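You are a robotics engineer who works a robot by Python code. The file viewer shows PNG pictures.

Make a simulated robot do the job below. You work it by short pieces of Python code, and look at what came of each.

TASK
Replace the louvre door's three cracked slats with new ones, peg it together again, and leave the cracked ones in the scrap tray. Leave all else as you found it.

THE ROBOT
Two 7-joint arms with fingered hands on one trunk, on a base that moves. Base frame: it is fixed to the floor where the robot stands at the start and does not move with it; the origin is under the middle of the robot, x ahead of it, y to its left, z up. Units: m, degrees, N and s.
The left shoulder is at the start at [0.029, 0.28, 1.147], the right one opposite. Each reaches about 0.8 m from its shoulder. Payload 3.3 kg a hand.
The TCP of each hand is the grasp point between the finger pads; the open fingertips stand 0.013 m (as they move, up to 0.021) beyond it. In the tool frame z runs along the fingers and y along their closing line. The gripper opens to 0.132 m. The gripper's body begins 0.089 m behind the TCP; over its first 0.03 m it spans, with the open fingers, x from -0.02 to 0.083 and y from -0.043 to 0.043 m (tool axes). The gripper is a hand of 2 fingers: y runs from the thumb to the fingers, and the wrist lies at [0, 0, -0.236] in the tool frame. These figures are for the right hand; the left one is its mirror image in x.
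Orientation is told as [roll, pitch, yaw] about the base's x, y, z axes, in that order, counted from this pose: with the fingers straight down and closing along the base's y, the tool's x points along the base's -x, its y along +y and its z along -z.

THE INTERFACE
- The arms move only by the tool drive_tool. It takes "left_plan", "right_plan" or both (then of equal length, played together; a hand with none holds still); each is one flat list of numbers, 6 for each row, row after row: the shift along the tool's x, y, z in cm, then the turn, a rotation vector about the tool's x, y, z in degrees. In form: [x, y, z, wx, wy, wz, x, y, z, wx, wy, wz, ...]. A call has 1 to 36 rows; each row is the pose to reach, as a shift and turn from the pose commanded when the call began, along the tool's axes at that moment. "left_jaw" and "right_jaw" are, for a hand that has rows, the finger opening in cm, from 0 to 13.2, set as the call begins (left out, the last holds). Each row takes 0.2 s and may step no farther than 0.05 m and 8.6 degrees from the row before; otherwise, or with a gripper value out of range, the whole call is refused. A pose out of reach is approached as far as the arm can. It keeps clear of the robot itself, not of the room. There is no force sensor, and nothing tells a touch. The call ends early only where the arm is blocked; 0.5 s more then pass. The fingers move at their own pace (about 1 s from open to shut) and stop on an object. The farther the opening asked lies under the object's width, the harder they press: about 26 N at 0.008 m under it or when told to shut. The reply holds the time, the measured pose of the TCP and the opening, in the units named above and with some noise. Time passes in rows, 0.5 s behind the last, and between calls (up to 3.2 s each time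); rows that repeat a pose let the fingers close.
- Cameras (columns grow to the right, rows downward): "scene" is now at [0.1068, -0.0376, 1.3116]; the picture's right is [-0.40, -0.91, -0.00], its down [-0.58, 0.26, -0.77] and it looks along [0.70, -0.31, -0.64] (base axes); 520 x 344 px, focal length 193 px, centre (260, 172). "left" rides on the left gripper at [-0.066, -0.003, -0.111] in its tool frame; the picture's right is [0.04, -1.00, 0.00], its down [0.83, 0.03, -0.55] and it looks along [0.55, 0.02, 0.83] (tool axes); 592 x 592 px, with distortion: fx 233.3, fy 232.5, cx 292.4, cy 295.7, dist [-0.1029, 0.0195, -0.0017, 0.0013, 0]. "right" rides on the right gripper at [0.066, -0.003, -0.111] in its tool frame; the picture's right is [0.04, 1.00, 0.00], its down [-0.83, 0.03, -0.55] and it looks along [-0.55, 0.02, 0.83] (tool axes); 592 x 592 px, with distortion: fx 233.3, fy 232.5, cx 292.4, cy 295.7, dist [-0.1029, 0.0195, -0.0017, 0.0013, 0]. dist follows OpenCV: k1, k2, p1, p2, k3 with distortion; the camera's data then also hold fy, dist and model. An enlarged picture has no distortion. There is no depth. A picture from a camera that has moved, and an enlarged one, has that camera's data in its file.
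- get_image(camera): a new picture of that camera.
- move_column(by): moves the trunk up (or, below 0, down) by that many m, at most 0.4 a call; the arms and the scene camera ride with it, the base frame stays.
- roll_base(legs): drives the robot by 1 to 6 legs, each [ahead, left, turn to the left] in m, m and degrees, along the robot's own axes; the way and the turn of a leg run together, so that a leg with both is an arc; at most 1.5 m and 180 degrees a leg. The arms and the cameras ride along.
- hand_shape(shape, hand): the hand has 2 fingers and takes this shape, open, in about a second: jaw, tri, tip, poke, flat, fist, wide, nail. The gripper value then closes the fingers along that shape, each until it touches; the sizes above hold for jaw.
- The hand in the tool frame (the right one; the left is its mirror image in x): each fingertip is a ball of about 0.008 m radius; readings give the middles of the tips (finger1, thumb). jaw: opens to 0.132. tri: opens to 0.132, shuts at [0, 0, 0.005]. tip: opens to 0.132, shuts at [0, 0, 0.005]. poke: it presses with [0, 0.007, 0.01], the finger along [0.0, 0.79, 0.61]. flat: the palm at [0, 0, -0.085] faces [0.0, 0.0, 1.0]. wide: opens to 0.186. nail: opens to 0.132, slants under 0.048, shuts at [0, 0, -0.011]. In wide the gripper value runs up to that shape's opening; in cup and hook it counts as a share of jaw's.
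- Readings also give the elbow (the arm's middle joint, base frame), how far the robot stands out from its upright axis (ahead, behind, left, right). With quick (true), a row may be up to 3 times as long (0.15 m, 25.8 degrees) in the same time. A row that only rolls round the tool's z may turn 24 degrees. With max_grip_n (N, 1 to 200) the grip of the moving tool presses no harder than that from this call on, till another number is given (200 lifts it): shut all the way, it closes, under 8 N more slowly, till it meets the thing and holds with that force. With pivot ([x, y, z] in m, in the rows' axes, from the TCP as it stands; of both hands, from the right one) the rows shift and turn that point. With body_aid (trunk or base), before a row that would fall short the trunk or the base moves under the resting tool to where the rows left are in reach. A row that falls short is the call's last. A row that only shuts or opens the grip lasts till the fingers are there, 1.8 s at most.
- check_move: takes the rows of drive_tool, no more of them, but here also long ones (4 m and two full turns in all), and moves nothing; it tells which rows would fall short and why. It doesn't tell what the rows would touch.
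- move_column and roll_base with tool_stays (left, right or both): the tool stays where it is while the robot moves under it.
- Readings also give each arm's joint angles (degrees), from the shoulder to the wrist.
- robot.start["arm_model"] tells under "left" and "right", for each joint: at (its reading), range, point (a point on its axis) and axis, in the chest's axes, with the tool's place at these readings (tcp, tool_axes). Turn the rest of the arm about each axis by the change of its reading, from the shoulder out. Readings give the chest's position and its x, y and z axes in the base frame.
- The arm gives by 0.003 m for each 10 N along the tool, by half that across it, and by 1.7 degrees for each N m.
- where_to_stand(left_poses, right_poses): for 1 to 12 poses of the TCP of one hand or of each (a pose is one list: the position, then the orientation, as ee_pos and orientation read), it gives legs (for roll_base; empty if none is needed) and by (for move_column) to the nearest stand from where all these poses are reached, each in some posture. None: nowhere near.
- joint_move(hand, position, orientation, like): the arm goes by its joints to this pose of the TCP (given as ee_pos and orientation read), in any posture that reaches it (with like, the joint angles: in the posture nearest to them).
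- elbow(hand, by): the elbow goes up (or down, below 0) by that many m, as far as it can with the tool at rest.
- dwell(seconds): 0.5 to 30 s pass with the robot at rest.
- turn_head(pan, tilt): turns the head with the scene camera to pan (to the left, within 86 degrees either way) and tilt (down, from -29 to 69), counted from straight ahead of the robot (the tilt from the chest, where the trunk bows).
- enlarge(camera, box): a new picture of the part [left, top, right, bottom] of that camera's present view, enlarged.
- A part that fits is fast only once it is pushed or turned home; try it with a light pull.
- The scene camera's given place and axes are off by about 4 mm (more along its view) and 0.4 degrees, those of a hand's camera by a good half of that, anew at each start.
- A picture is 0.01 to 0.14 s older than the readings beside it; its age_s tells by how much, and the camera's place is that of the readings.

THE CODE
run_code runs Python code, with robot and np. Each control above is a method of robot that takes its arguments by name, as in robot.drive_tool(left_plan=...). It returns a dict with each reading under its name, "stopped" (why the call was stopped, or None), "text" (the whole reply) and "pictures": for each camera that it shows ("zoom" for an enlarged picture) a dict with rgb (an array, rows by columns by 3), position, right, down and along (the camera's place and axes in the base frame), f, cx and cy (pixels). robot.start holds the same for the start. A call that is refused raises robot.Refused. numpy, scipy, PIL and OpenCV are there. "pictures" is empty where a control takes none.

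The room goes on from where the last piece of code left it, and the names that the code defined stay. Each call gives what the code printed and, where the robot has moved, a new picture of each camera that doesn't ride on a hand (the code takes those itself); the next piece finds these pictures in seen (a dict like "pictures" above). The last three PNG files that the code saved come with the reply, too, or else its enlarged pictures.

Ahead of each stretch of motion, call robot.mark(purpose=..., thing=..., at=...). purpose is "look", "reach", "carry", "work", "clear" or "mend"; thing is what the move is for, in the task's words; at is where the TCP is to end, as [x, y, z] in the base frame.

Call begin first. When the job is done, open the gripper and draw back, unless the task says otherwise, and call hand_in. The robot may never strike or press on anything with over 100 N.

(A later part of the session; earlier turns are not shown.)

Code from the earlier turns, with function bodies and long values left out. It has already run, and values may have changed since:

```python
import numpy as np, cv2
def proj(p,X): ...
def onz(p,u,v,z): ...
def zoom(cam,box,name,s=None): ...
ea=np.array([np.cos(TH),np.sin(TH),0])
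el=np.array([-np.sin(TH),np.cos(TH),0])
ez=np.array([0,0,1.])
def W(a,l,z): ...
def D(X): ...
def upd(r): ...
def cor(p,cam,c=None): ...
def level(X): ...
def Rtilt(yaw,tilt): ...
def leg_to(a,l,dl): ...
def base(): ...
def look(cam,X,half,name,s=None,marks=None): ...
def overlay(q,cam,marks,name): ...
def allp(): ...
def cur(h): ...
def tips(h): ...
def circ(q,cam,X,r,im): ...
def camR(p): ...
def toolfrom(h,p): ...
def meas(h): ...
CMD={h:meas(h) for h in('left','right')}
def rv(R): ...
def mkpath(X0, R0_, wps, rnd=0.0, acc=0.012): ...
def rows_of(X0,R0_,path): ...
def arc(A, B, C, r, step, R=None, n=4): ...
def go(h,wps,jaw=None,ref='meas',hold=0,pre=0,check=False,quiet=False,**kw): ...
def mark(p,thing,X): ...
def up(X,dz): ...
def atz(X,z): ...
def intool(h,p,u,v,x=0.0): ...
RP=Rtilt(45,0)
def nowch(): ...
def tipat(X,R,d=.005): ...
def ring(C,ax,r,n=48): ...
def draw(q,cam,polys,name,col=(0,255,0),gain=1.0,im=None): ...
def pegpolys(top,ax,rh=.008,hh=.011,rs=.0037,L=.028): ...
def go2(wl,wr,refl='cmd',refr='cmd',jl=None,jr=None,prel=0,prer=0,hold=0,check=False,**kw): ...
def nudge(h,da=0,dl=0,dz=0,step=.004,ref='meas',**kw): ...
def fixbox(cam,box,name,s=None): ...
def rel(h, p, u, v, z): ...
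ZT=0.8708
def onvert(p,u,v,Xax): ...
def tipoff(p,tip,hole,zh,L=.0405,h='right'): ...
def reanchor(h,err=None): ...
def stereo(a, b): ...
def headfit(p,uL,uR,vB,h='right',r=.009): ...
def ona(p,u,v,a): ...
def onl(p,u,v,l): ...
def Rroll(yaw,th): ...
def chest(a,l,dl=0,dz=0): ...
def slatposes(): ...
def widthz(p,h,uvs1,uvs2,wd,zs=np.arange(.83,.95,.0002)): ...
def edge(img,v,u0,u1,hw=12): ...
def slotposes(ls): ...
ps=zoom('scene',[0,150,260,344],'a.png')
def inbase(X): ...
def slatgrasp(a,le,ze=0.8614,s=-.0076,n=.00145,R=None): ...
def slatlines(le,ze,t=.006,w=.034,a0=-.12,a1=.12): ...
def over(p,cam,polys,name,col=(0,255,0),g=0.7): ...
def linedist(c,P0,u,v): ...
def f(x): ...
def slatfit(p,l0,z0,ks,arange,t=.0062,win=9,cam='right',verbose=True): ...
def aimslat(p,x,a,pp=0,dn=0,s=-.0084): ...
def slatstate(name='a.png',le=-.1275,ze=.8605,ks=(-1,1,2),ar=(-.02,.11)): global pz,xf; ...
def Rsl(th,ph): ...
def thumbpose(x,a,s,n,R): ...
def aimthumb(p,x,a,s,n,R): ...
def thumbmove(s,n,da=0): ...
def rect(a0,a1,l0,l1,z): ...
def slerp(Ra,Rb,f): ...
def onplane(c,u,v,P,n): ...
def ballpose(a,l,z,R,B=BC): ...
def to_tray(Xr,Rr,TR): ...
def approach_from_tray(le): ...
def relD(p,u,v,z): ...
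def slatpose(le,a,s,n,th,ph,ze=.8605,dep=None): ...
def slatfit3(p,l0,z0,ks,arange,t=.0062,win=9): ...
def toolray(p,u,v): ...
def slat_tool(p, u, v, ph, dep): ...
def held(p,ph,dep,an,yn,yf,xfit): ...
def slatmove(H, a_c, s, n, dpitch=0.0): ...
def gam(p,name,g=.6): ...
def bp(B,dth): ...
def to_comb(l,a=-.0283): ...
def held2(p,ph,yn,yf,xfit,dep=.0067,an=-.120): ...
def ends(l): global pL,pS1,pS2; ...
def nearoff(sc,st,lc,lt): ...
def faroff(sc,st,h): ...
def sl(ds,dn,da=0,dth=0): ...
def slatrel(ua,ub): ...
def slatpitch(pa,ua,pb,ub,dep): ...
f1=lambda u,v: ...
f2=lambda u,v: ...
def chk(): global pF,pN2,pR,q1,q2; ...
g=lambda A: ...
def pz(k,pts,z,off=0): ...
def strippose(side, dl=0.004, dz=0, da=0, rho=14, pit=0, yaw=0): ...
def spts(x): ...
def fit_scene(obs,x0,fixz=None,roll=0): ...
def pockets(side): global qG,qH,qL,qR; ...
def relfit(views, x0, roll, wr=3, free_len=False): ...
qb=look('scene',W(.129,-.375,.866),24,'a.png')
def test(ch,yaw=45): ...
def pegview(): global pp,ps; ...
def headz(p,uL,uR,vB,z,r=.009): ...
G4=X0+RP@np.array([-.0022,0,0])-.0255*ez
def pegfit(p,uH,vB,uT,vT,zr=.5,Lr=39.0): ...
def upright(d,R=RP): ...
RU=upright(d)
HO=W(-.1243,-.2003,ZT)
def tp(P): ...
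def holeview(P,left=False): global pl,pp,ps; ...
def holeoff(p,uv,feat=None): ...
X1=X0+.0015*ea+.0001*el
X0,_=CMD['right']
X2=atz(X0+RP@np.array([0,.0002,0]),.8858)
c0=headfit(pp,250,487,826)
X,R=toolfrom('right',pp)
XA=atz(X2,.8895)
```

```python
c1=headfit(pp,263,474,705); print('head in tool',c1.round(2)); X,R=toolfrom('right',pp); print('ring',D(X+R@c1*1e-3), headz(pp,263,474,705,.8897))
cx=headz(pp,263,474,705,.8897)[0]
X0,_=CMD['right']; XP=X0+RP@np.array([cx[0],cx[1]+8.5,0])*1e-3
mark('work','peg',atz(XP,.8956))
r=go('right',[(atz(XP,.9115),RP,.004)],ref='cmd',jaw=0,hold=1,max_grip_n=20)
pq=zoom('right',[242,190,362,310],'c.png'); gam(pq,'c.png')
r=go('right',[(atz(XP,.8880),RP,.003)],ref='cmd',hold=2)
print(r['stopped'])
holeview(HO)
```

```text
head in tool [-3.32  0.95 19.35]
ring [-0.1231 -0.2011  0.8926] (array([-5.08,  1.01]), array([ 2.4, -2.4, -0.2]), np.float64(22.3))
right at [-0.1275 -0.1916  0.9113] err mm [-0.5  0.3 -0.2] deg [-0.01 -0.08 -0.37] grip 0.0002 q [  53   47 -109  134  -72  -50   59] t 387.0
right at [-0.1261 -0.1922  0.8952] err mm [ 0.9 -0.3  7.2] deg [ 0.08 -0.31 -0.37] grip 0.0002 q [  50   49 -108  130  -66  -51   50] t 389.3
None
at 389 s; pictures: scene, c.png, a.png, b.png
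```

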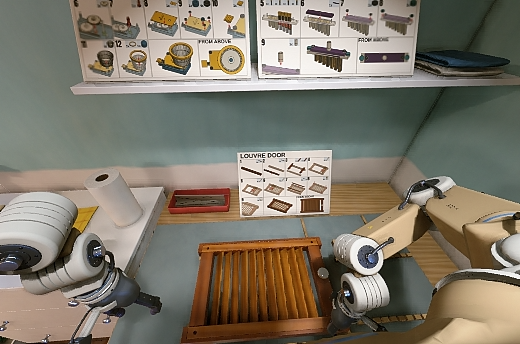

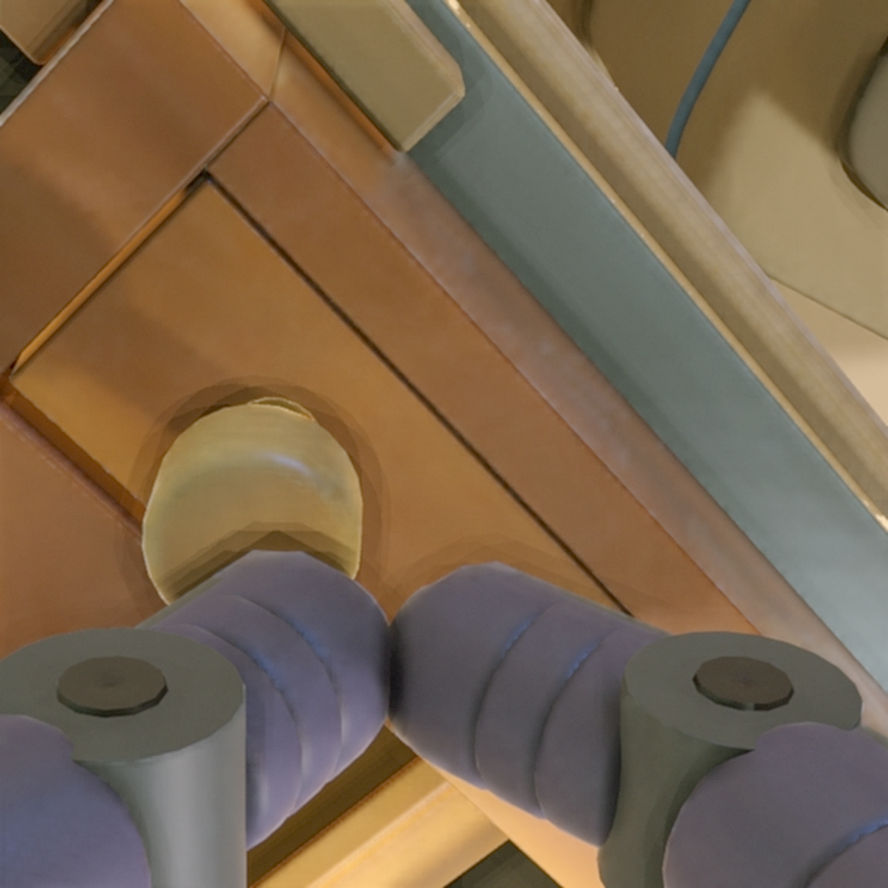

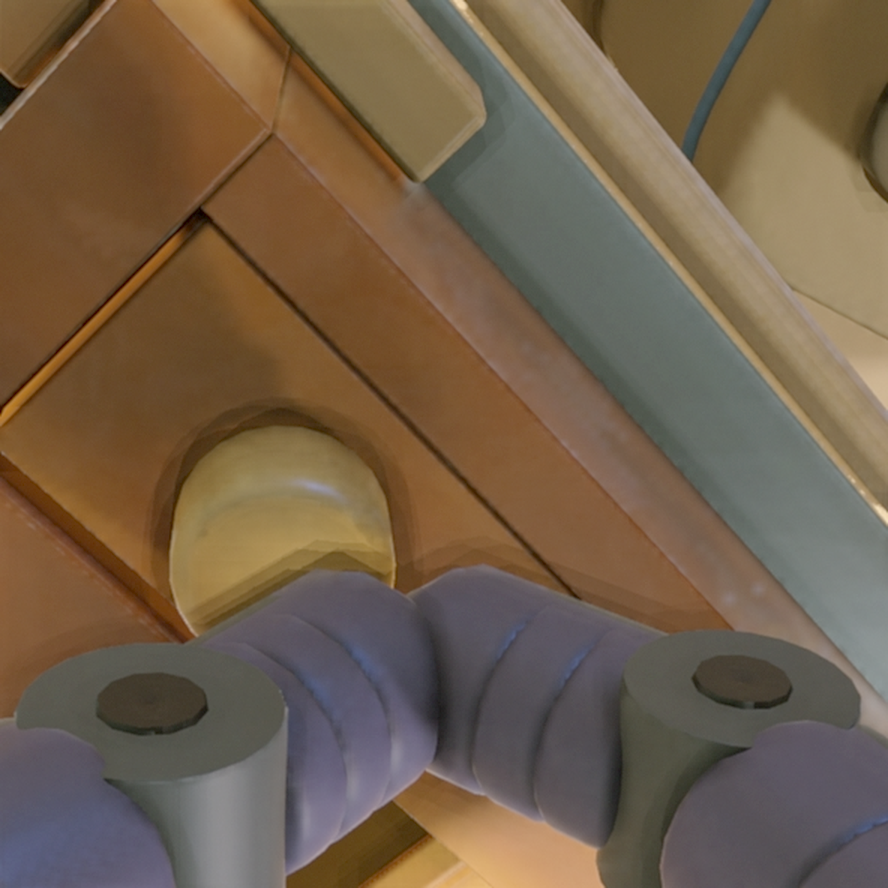

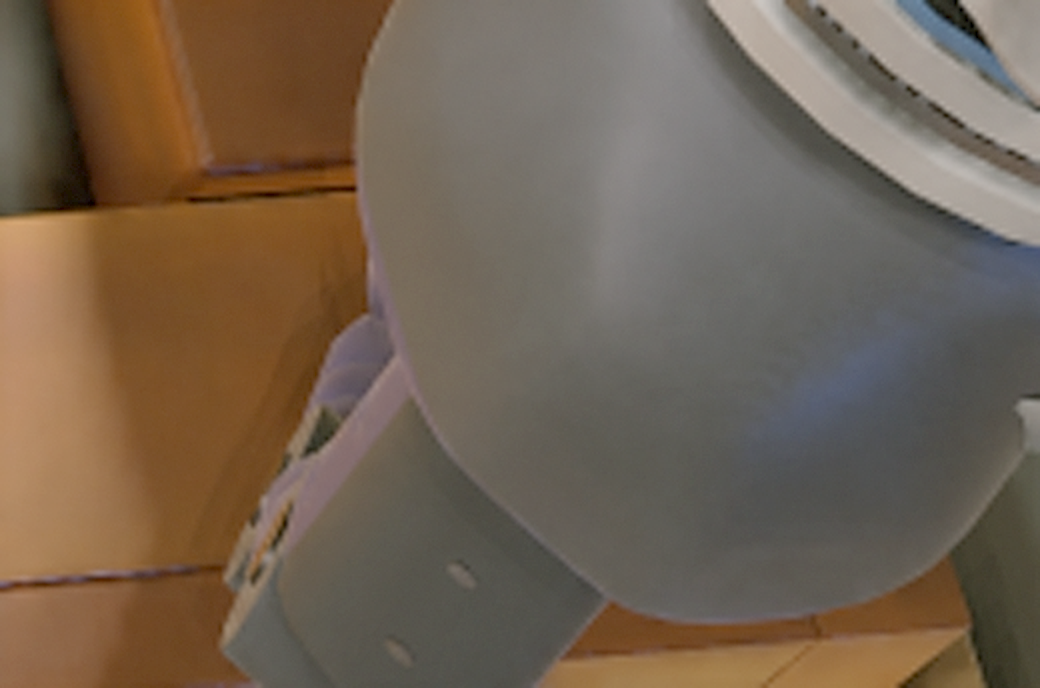

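```python
def headh(p,corner,off,uH,vTop,r=.009):
    # height of the head's lower ring over the strip, if the peg's axis is at pocket corner + off (a,l)
    pc=cor(p,'right'); C=onz(pc,*corner,ZT)+off[0]*ea+off[1]*el; out=[]
    for hb in (0,1,2,3,5,8,10,12):
        uv=proj(pc,ring(up(C,hb*1e-3),ez,r,360)); out.append((hb,round(uv[:,1].min()-vTop,1)))
    uv=proj(pc,ring(up(C,.010),ez,r,360))
    print(out,'u err',round((uv[:,0].min()+uv[:,0].max())/2-uH,1))
headh(pq,(203,169),(.0141,.0219),252,404)
headh(pp,(200,209),(.0141,.0219),283,426)
```

```text
[(0, np.float64(-45.6)), (1, np.float64(-41.8)), (2, np.float64(-37.9)), (3, np.float64(-34.0)), (5, np.float64(-26.1)), (8, np.float64(-13.8)), (10, np.float64(-5.4)), (12, np.float64(3.2))] u err 9.5
[(0, np.float64(-11.3)), (1, np.float64(-6.7)), (2, np.float64(-2.1)), (3, np.float64(2.6)), (5, np.float64(12.2)), (8, np.float64(27.1)), (10, np.float64(37.3)), (12, np.float64(47.8))] u err -18.5
at 389 s; pictures: none, as the robot has not moved
```

```python
XP2=XP+RP@np.array([0,-.0015,0])
r=go('right',[(atz(XP2,.8845),RP,.002)],ref='cmd',hold=2,max_grip_n=200)
print(r['stopped'])
holeview(HO)
```

```text
right at [-0.1242 -0.1924  0.8921] err mm [1.7 0.5 7.6] deg [-0.03 -0.22 -0.37] grip 0.0002 q [  50   49 -108  130  -66  -51   49] t 390.4
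None
at 390 s; pictures: scene, a.png, b.png
```

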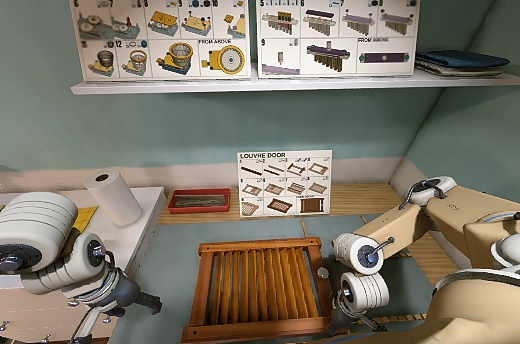

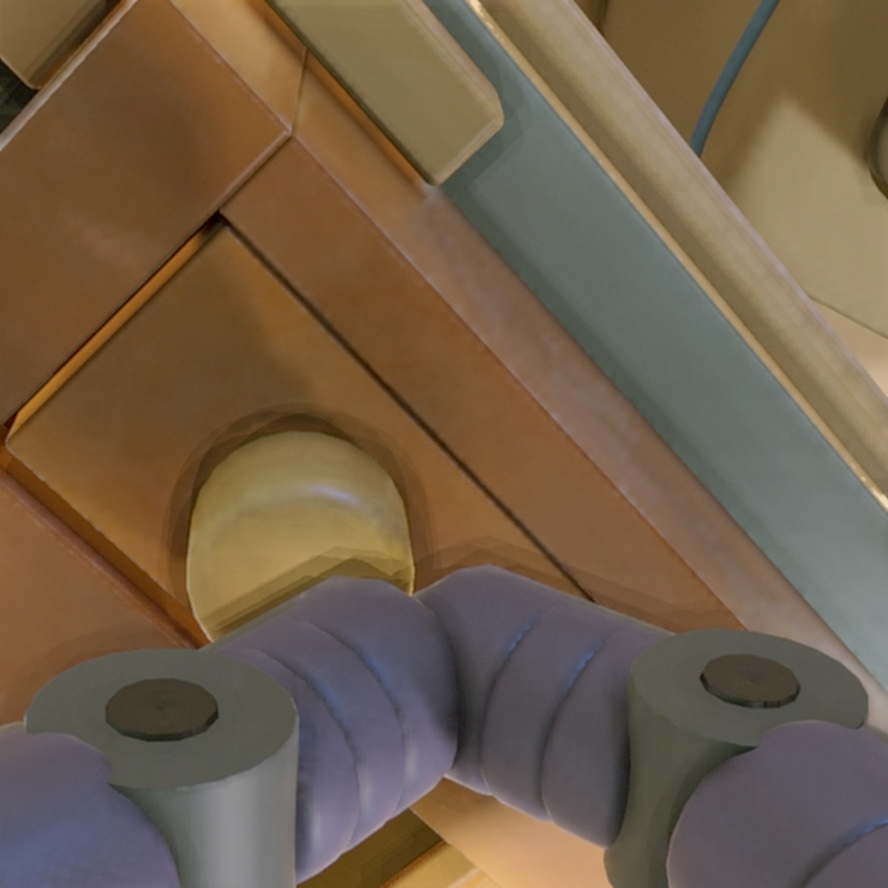

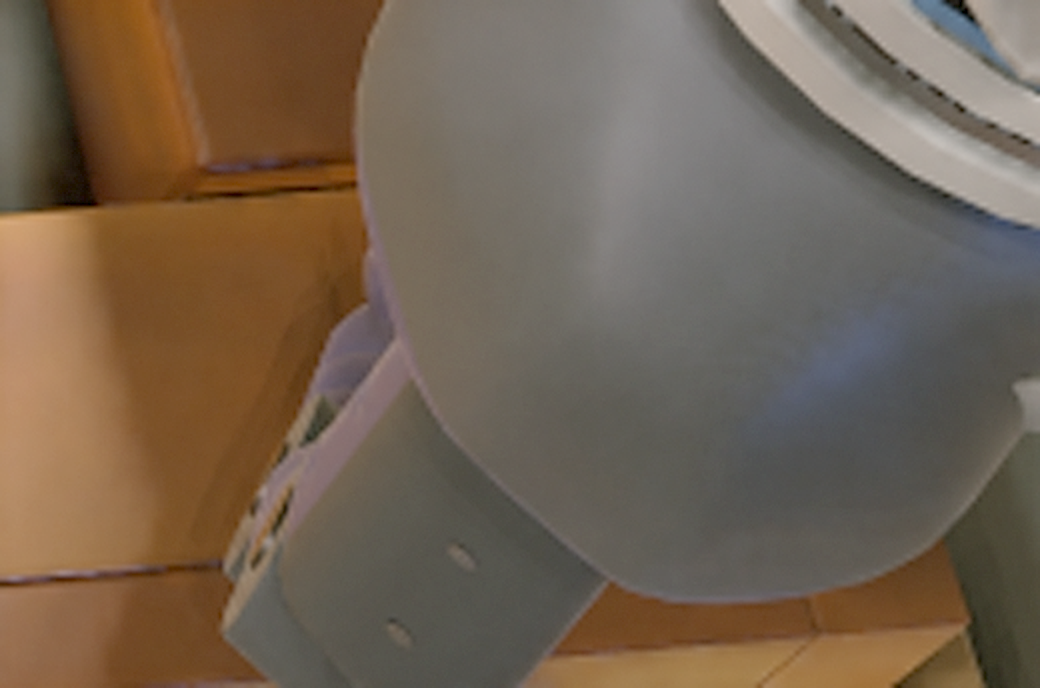

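```python
XC=XP2+RP@np.array([.0025,-.0065,0])
mark('reach','peg',atz(XC,.8855))
r=go('right',[(atz(XP2,.901),RP,.008)],ref='cmd',quiet=True)
r=go('right',[(atz(XC,.902),RP,.006)],ref='cmd',jaw=2.8,hold=1,max_grip_n=200)
holeview(HO)
```

```text
right at [-0.1236 -0.198   0.9028] err mm [-0.5  1.3  0.8] deg [-0.04 -0.05 -0.45] grip 0.0265 q [  51   51 -107  132  -68  -50   51] t 392.4
at 392 s; pictures: scene, a.png, b.png
```

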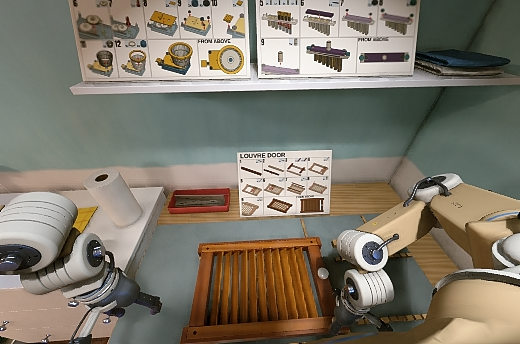

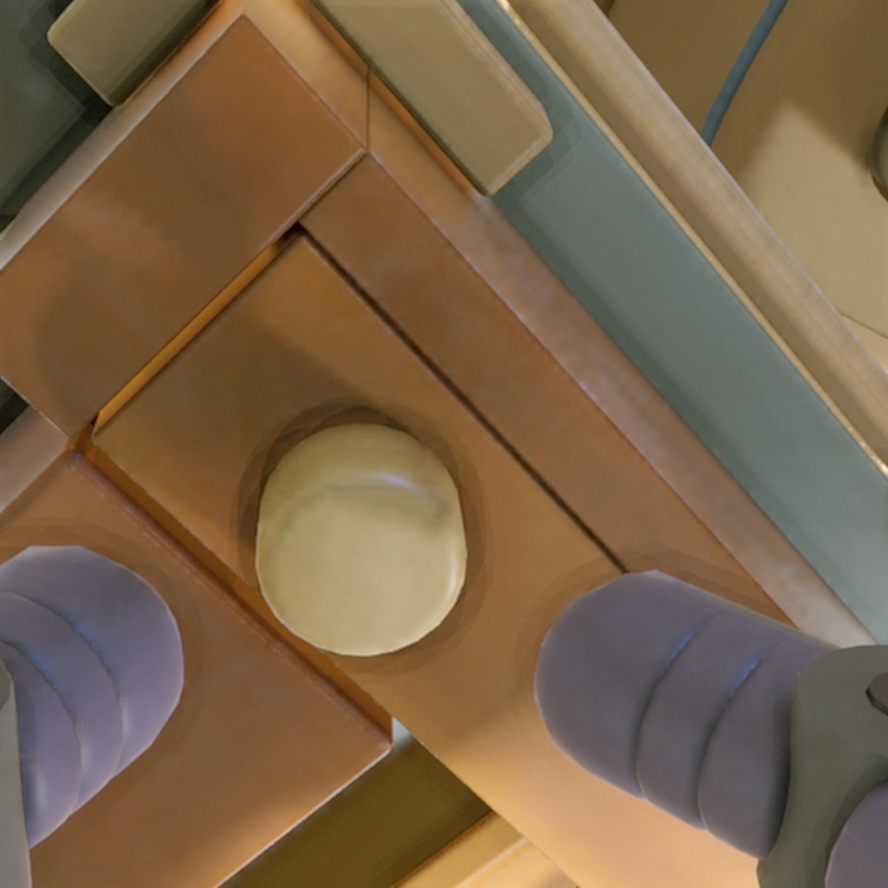

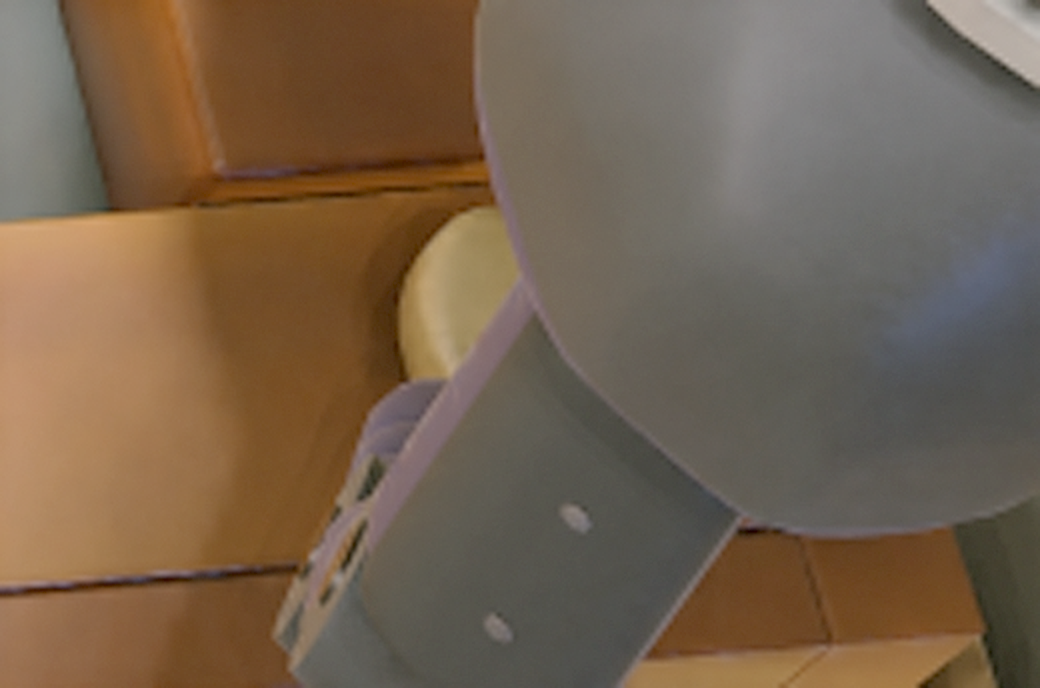

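```python
c1=headfit(pp,256,467,656); X,R=toolfrom('right',pp); print('head in tool',c1.round(2),'ring',D(X+R@c1*1e-3))
print(headz(pp,256,467,656,.8805))
headh(pp,(298,220),(.0141,.0219),361.5,423)
pc=cor(pp,'right'); print('corner',D(onz(pc,298,220,ZT)))
for z in (.870,.8708,.872): print(z,np.linalg.norm(onz(pc,366,150,z)-onz(pc,73,438,z)).round(4))
# scene: silhouette of a head standing hb over the strip
cs=cor(ps,'scene'); ref=W(-.1452,-.2217,ZT); sh=proj(cs,ref)[0]-np.array([830,645]); print(sh)
def sil(c,C,hb):
    return np.vstack([proj(c,ring(up(C,hb+z),ez,r,120)) for z,r in ((0,.008),(.001,.009),(.0095,.009),(.011,.0075))])
for hb in (0,.001,.002,.003):
    s_=sil(cs,W(-.1233,-.1999,ZT),hb)-sh; print(hb,s_[:,0].min().round(1),s_[:,1].min().round(1))
```

```text
head in tool [ 0.25  0.21 21.76] ring [-0.1239 -0.198   0.881 ]
(array([-0.04,  0.2 ]), array([ 0.4, -0.4, -0. ]), np.float64(22.3))
[(0, np.float64(-9.1)), (1, np.float64(-4.8)), (2, np.float64(-0.5)), (3, np.float64(3.9)), (5, np.float64(12.9)), (8, np.float64(26.7)), (10, np.float64(36.1)), (12, np.float64(45.9))] u err -6.0
corner [-0.138  -0.2206  0.8708]
0.87 0.0357
0.8708 0.0355
0.872 0.0352
[-5.1453 -2.7536]
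0 397.9 206.3
0.001 400.5 203.2
0.002 403.1 200.0
0.003 405.8 196.9
at 392 s; pictures: none, as the robot has not moved
```

```python
def pull(XC,zg=.8846,dz=.014,view=None):
    mark('work','peg',atz(XC,zg+dz))
    r=go('right',[(atz(XC,zg),RP,.007)],ref='cmd',quiet=True)
    r=go('right',[],jaw=0,ref='cmd',hold=1,max_grip_n=3)
    q=zoom('right',[242,190,362,310],'c.png'); gam(q,'c.png')
    r=go('right',[(atz(XC,zg+.005),RP,.0025)],ref='cmd',hold=1)
    return q
q0=pull(XC)
holeview(HO)
```

```text
right at [-0.1226 -0.2002  0.8856] err mm [ 0.5 -0.9  1. ] deg [-0.03 -0.07 -0.48] grip 0.014 q [  48   52 -107  128  -61  -51   43] t 394.6
right at [-0.1238 -0.2005  0.8901] err mm [-0.7 -1.2  0.5] deg [ 0.12 -0.12 -0.39] grip 0.0125 q [  48   51 -107  129  -63  -51   45] t 395.6
at 396 s; pictures: scene, c.png, a.png, b.png
```

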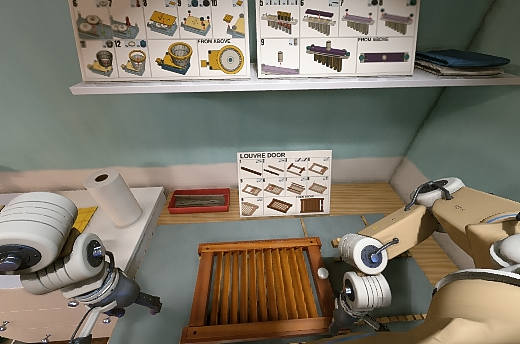

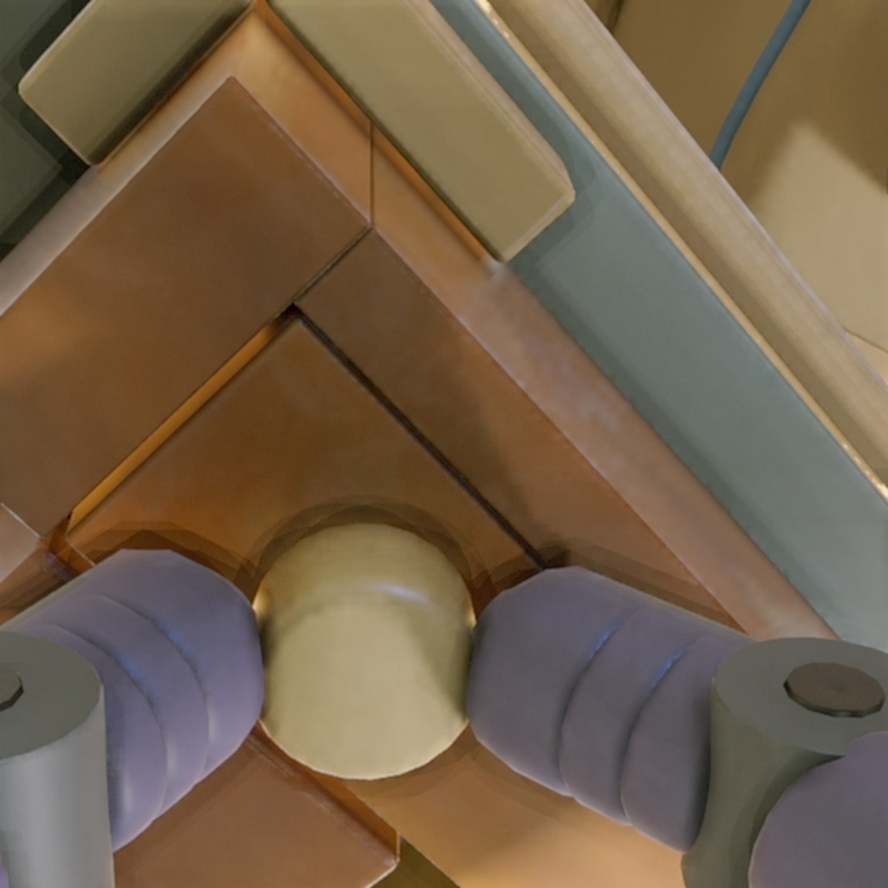

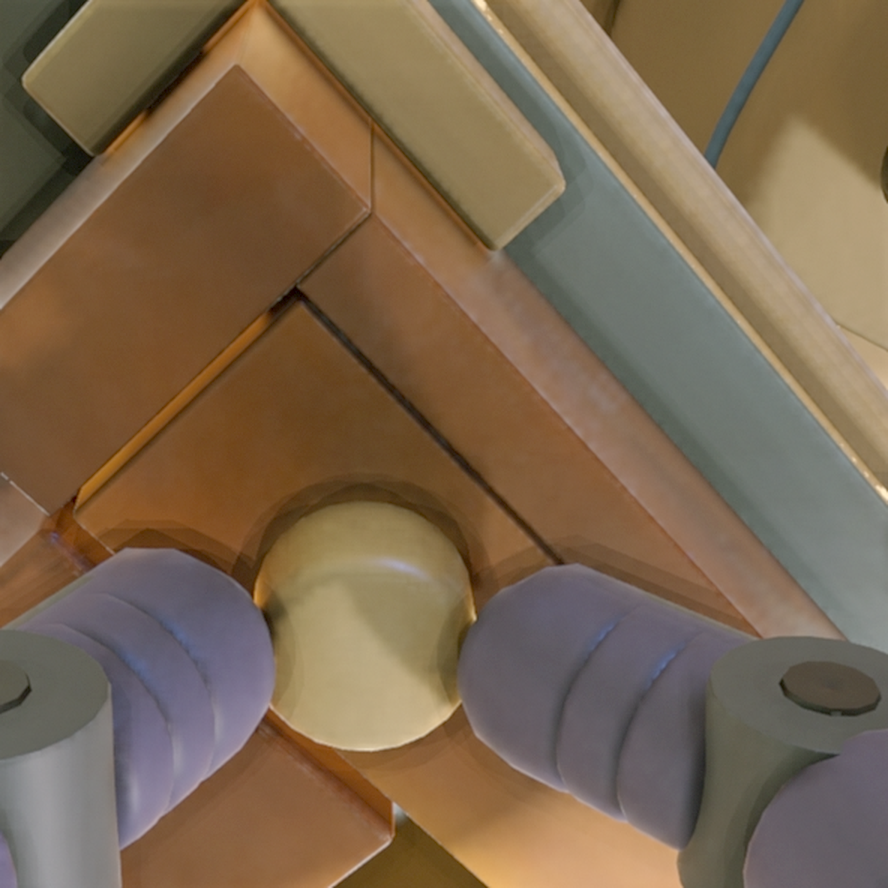

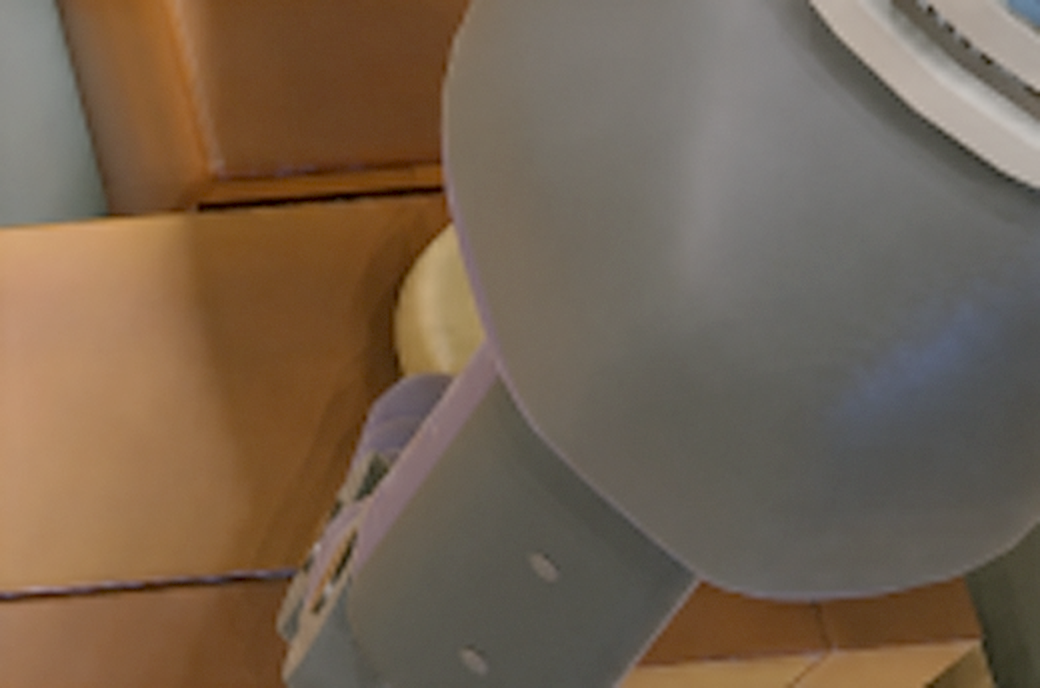

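```python
cq=cor(qb,'scene'); HP={k:onz(cq,u,v,.875) for k,(u,v) in dict(h1=(288,349),h2=(452,337),h3=(613,328),h4=(770,317)).items()}
print({k:D(v).round(4) for k,v in HP.items()}); G4c=G4+RP@np.array([-.0009,0,0]); print(D(G4c))
OFF=G4c-HP['h4']
def fetch(k,via):
    G=HP[k]+OFF; mark('reach','peg',G)
    wp=via+[(up(G,.04),RP,.025),(up(G,.022),RP,.012)]
    r=go('right',wp,ref='cmd',jaw=3.4,pre=1,hold=2,max_grip_n=200)
    print(r['stopped'], [w for w in ('reach','short') if w in r['text']]); pegview(); return G
X0,_=CMD['right']
G3=fetch('h3',[(atz(X0,.905),RP,.012),(W(-.09,-.235,.922),RP,.03),(W(.09,-.37,.925),RP,.045)])
```

```text
{'h1': array([ 0.1276, -0.3082,  0.875 ]), 'h2': array([ 0.1284, -0.3526,  0.875 ]), 'h3': array([ 0.1284, -0.3961,  0.875 ]), 'h4': array([ 0.1291, -0.4391,  0.875 ])}
[ 0.1311 -0.438   0.874 ]
right at [ 0.1298 -0.3957  0.898 ] err mm [-0.6 -0.8  2. ] deg [-0.06  0.11 -0.37] grip 0.0335 q [  63   68 -100   71  -53    1  -20] t 400.3
None []
at 400 s; pictures: scene, a.png, b.png
```

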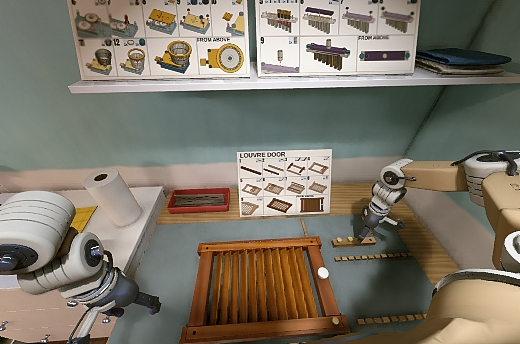

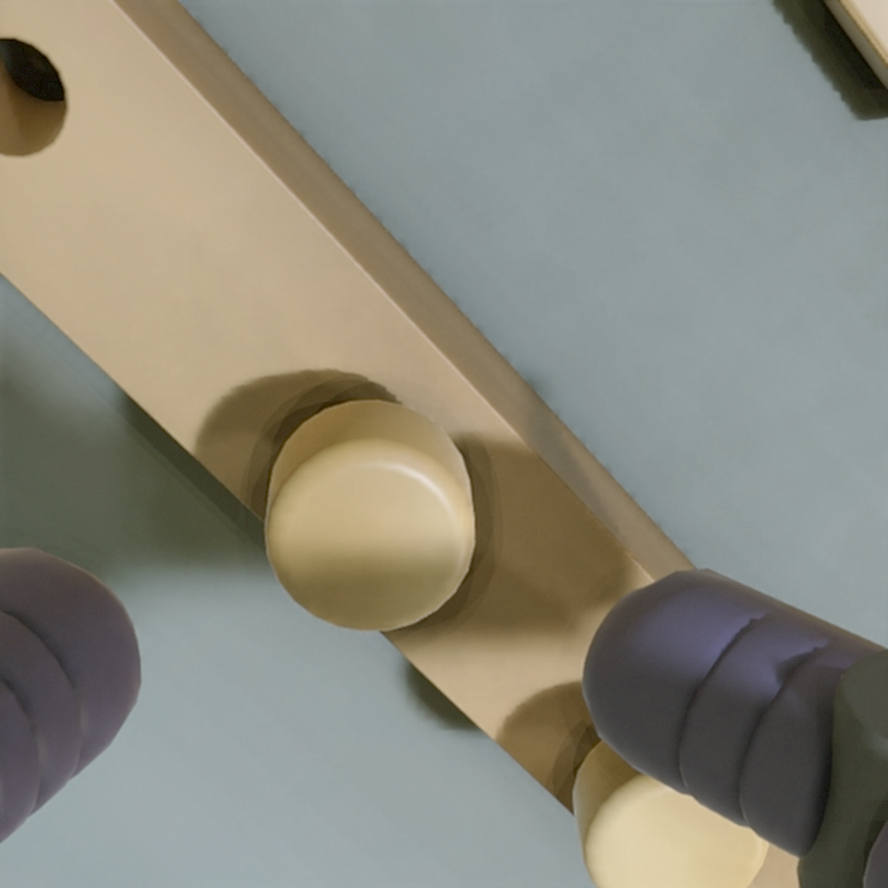

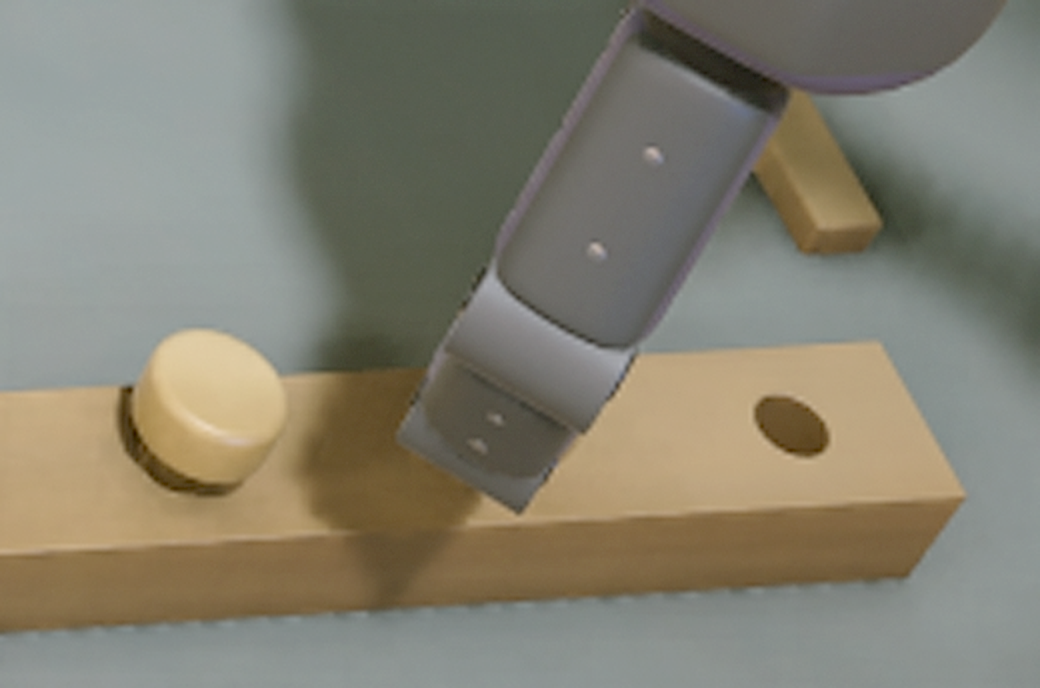

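```python
def descend(uL,uR,vB):
    c=headfit(pp,uL,uR,vB); cz=headz(pp,uL,uR,vB,toolfrom('right',pp)[0][2]-.0233); print(c.round(2),cz)
    zz=(c[2]+23.3)/2; cx=headz(pp,uL,uR,vB,toolfrom('right',pp)[0][2]-zz*1e-3)[0]
    X0,_=CMD['right']; G=X0+RP@np.array([cx[0]+.3,cx[1]-.4,0])*1e-3-(zz-.7)*1e-3*ez
    mark('reach','peg',G)
    r=go('right',[(up(G,.013),RP,.012),(G,RP,.007)],ref='cmd',hold=1); pegview(); return G
G3=descend(265,476,631)
```

```text
[ 2.12  0.9  22.99] (array([2.  , 0.93]), array([ 0.3, -0.3, -0. ]), np.float64(23.3))
right at [ 0.1287 -0.3967  0.8741] err mm [ 0.3 -0.4  0.6] deg [ 0.    0.13 -0.42] grip 0.0335 q [  60   65 -101   67  -50    3  -20] t 401.7
at 402 s; pictures: scene, a.png, b.png
```

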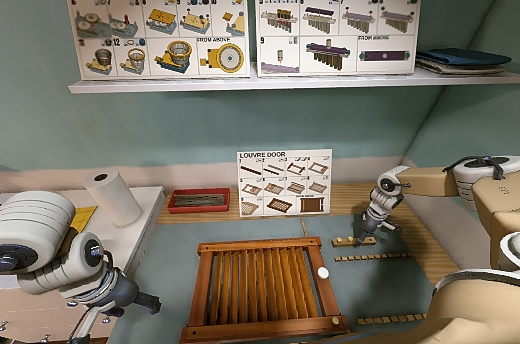

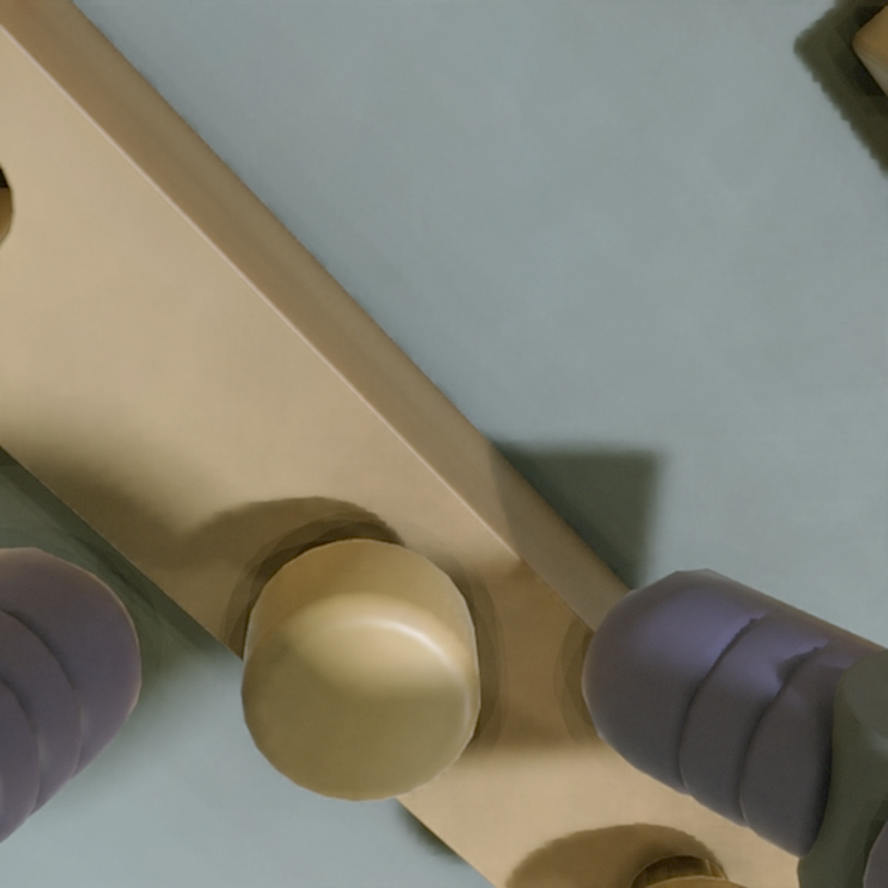

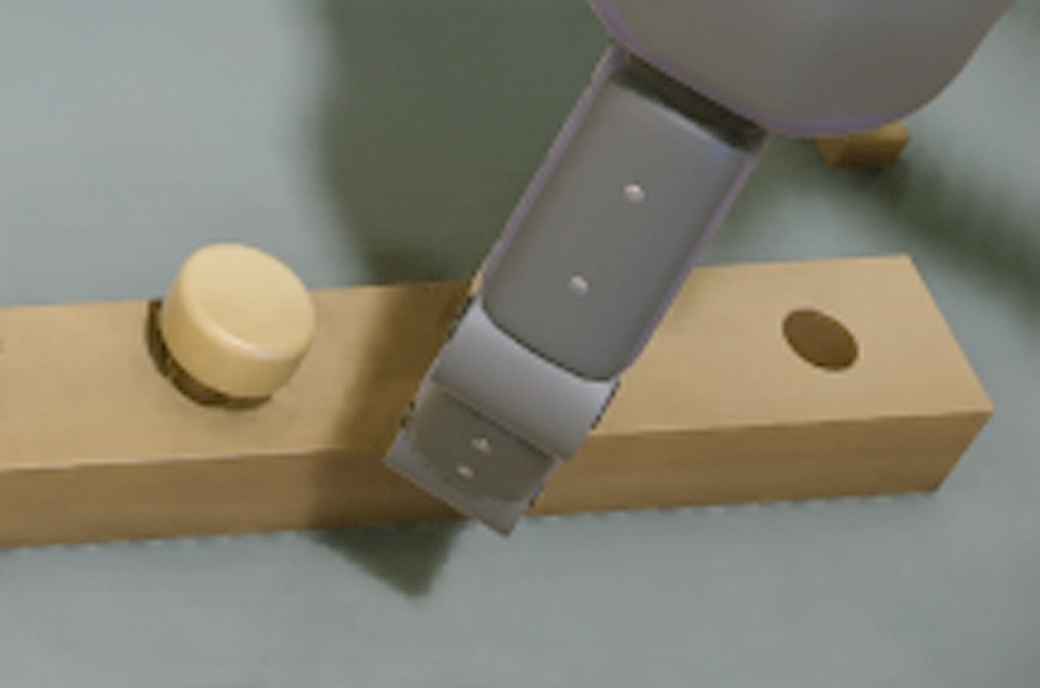

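```python
c=headfit(pp,241,481,800); print(c.round(2)); zr=c[2]
r=go('right',[],jaw=0,ref='cmd',hold=1,max_grip_n=15)
HO=W(.1247,-.1995,ZT); RU=RP; TT=np.array([-.001,0,.0395])
mark('carry','peg',tp(up(HO,-.02)))
wpB=[(up(G3,.008),RP,.005),(up(G3,.04),RP,.014),(up(G3,.054)+.012*el,RP,.02),(W(.127,-.3,.932),RP,.04),(tp(up(HO,.018))-.012*el,RP,.025),(tp(up(HO,.007)),RP,.008)]
r=go('right',wpB,ref='cmd',hold=2)
print(r['stopped'], [w for w in ('reach','short') if w in r['text']])
holeview(HO)
```

```text
[-0.57  0.29  0.41]
right at [ 0.1288 -0.3967  0.8742] err mm [ 0.4 -0.4  0.7] deg [ 0.    0.13 -0.42] grip 0.0163 q [  60   65 -101   67  -50    3  -20] t 403.0
right at [ 0.1248 -0.2009  0.9181] err mm [ 0.8 -0.7  0.8] deg [-0.06  0.12 -0.28] grip 0.0157 q [ 67  49 -94  85 -67 -13  10] t 406.5
None []
at 407 s; pictures: scene, a.png, b.png
```

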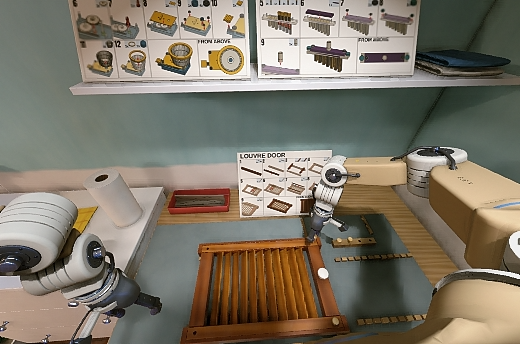

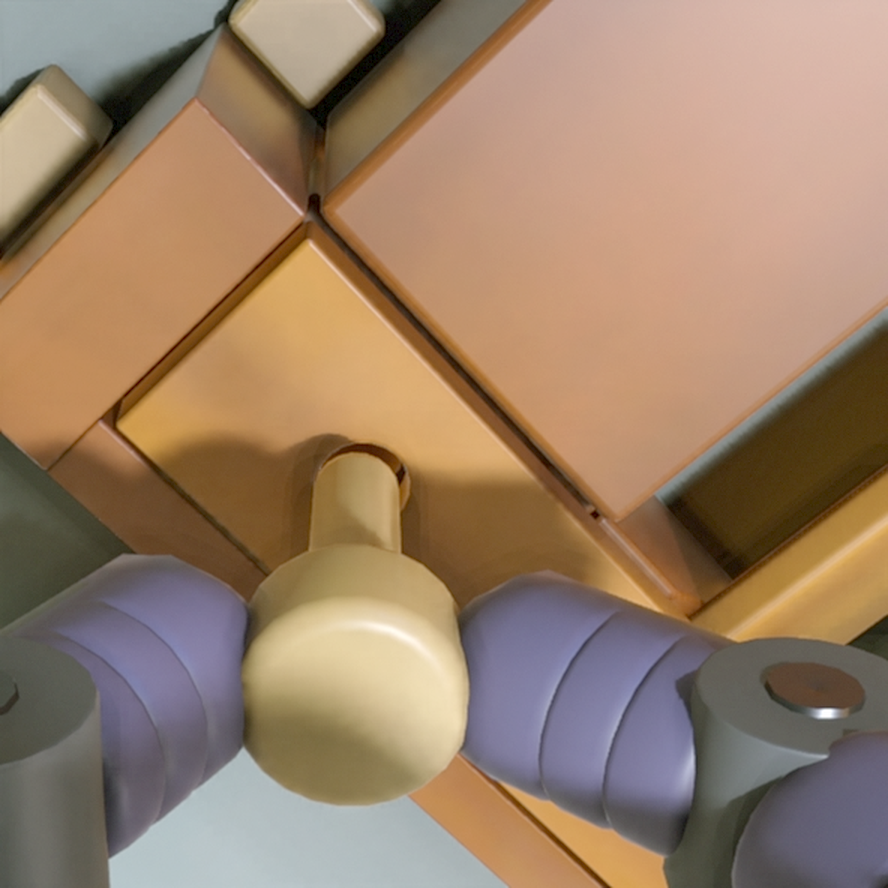

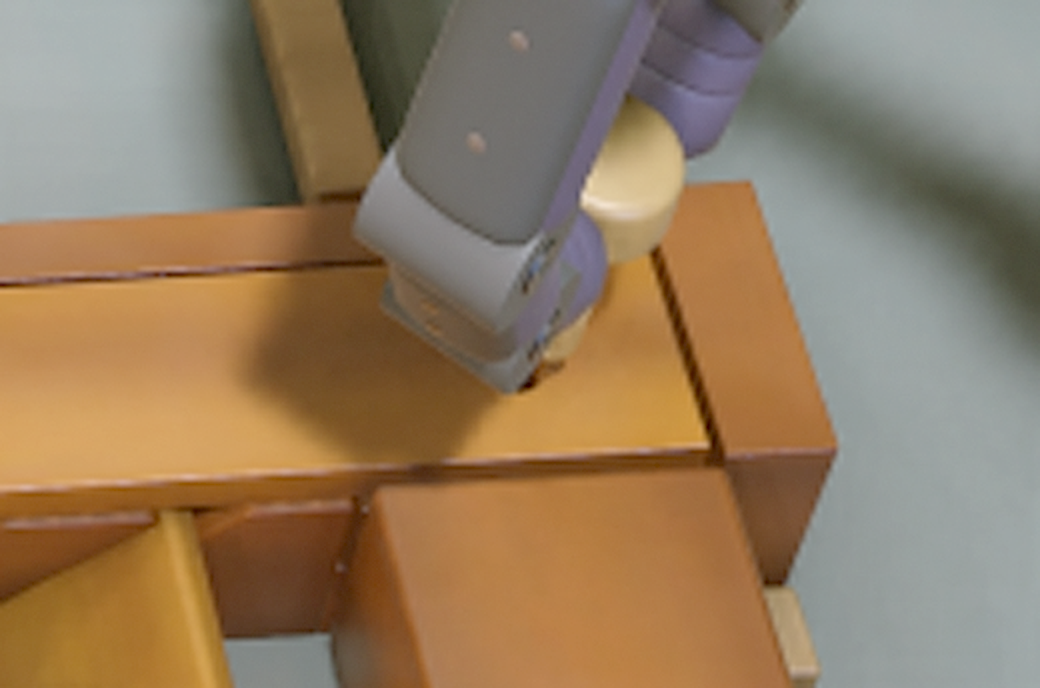

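```python
Hc,T,d=pegfit(pp,356,805,356,452,zr=zr); TT=T*1e-3
holeoff(pp,(361,490),[(196,97),(307,213),(103,418),(47,470)])
```

```text
head [-1.08 -0.06  0.41] tip [-0.97 -0.33 39.41] tilt x,y deg [ 0.2 -0.4] tip width px 84.7
dz -2 hole-tip [ 2.51  3.33 -9.85]  [-14.9 -37.2] [-15.1 -23.3] [ 13.3 -22.8] [ 21.5 -23. ]
dz -1 hole-tip [ 2.21  3.01 -8.85]  [-14.8 -37. ] [-15.  -23.2] [ 13.3 -22.7] [ 21.4 -22.8]
dz 0 hole-tip [ 1.91  2.69 -7.85]  [-14.7 -36.8] [-14.9 -23. ] [ 13.2 -22.5] [ 21.2 -22.7]
dz 1 hole-tip [ 1.61  2.37 -6.85]  [-14.6 -36.5] [-14.8 -22.9] [ 13.1 -22.4] [ 21.1 -22.5]
dz 2 hole-tip [ 1.3   2.06 -5.85]  [-14.5 -36.3] [-14.7 -22.7] [ 13.  -22.2] [ 21.  -22.4]
at 407 s; pictures: none, as the robot has not moved
```

```python
X0,_=CMD['right']; X1=X0+.0011*ea+.0020*el
r=go('right',[(X1-.002*ez,RU,.002),(X1-.012*ez,RU,.004)],ref='cmd',hold=1,max_grip_n=15)
holeview(HO)
```

```text
right at [ 0.1245 -0.1981  0.9046] err mm [-0.6  0.1 -0.7] deg [-0.17  0.12 -0.37] grip 0.0157 q [ 65  48 -94  83 -65 -13   8] t 407.8
at 408 s; pictures: scene, a.png, b.png
```

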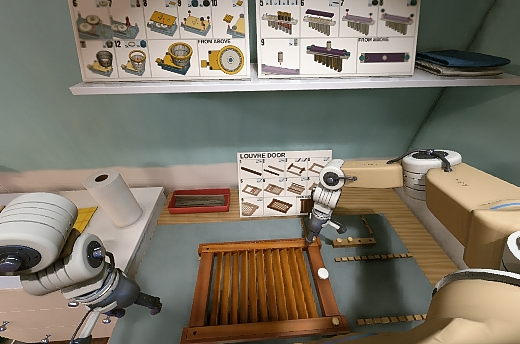

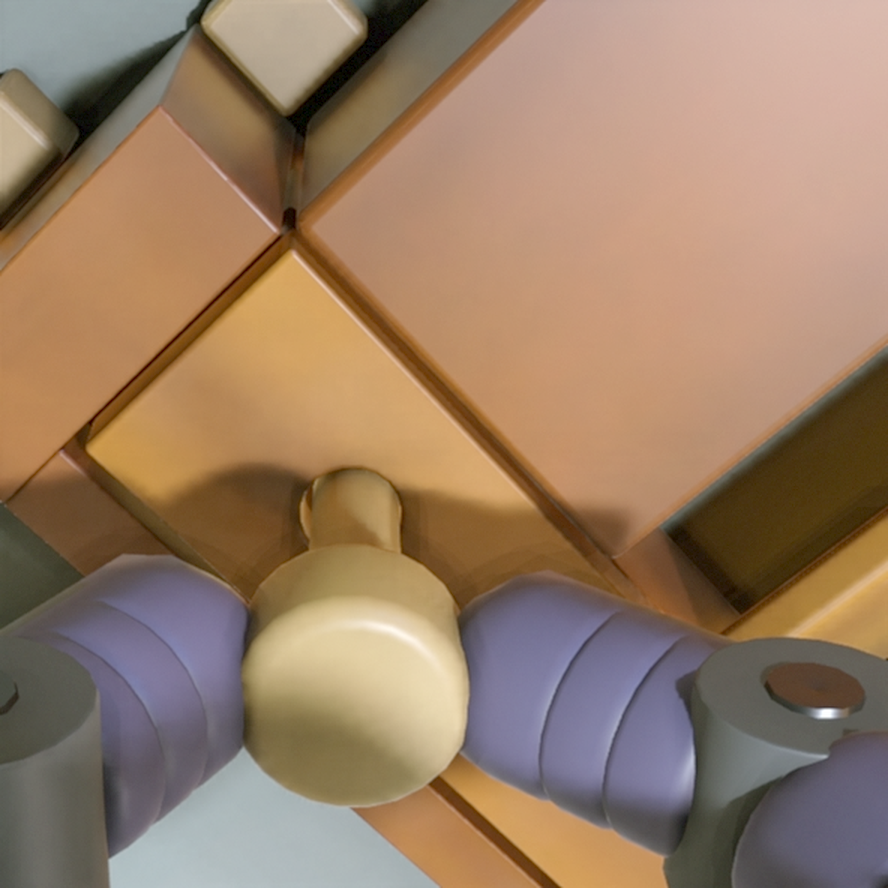

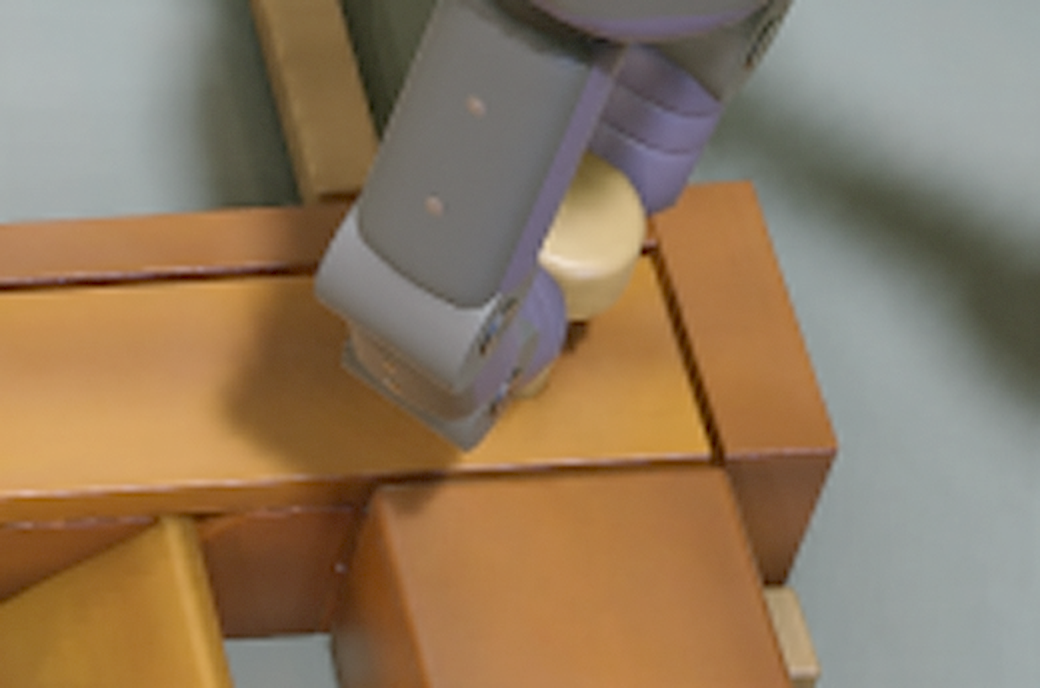

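```python
X0,_=CMD['right']; X2=atz(X0+.0009*ea-.0003*el,.8875)
mark('work','peg',X2)
r=go('right',[(atz(X2,.903),RU,.003),(X2,RU,.004)],ref='cmd',hold=1,max_grip_n=15)
holeview(HO)
```

```text
right at [ 0.126  -0.1989  0.8909] err mm [-0.  -0.4  3.4] deg [-0.03 -0.04 -0.33] grip 0.0161 q [ 64  46 -95  79 -62 -13   6] t 409.3
at 409 s; pictures: scene, a.png, b.png
```

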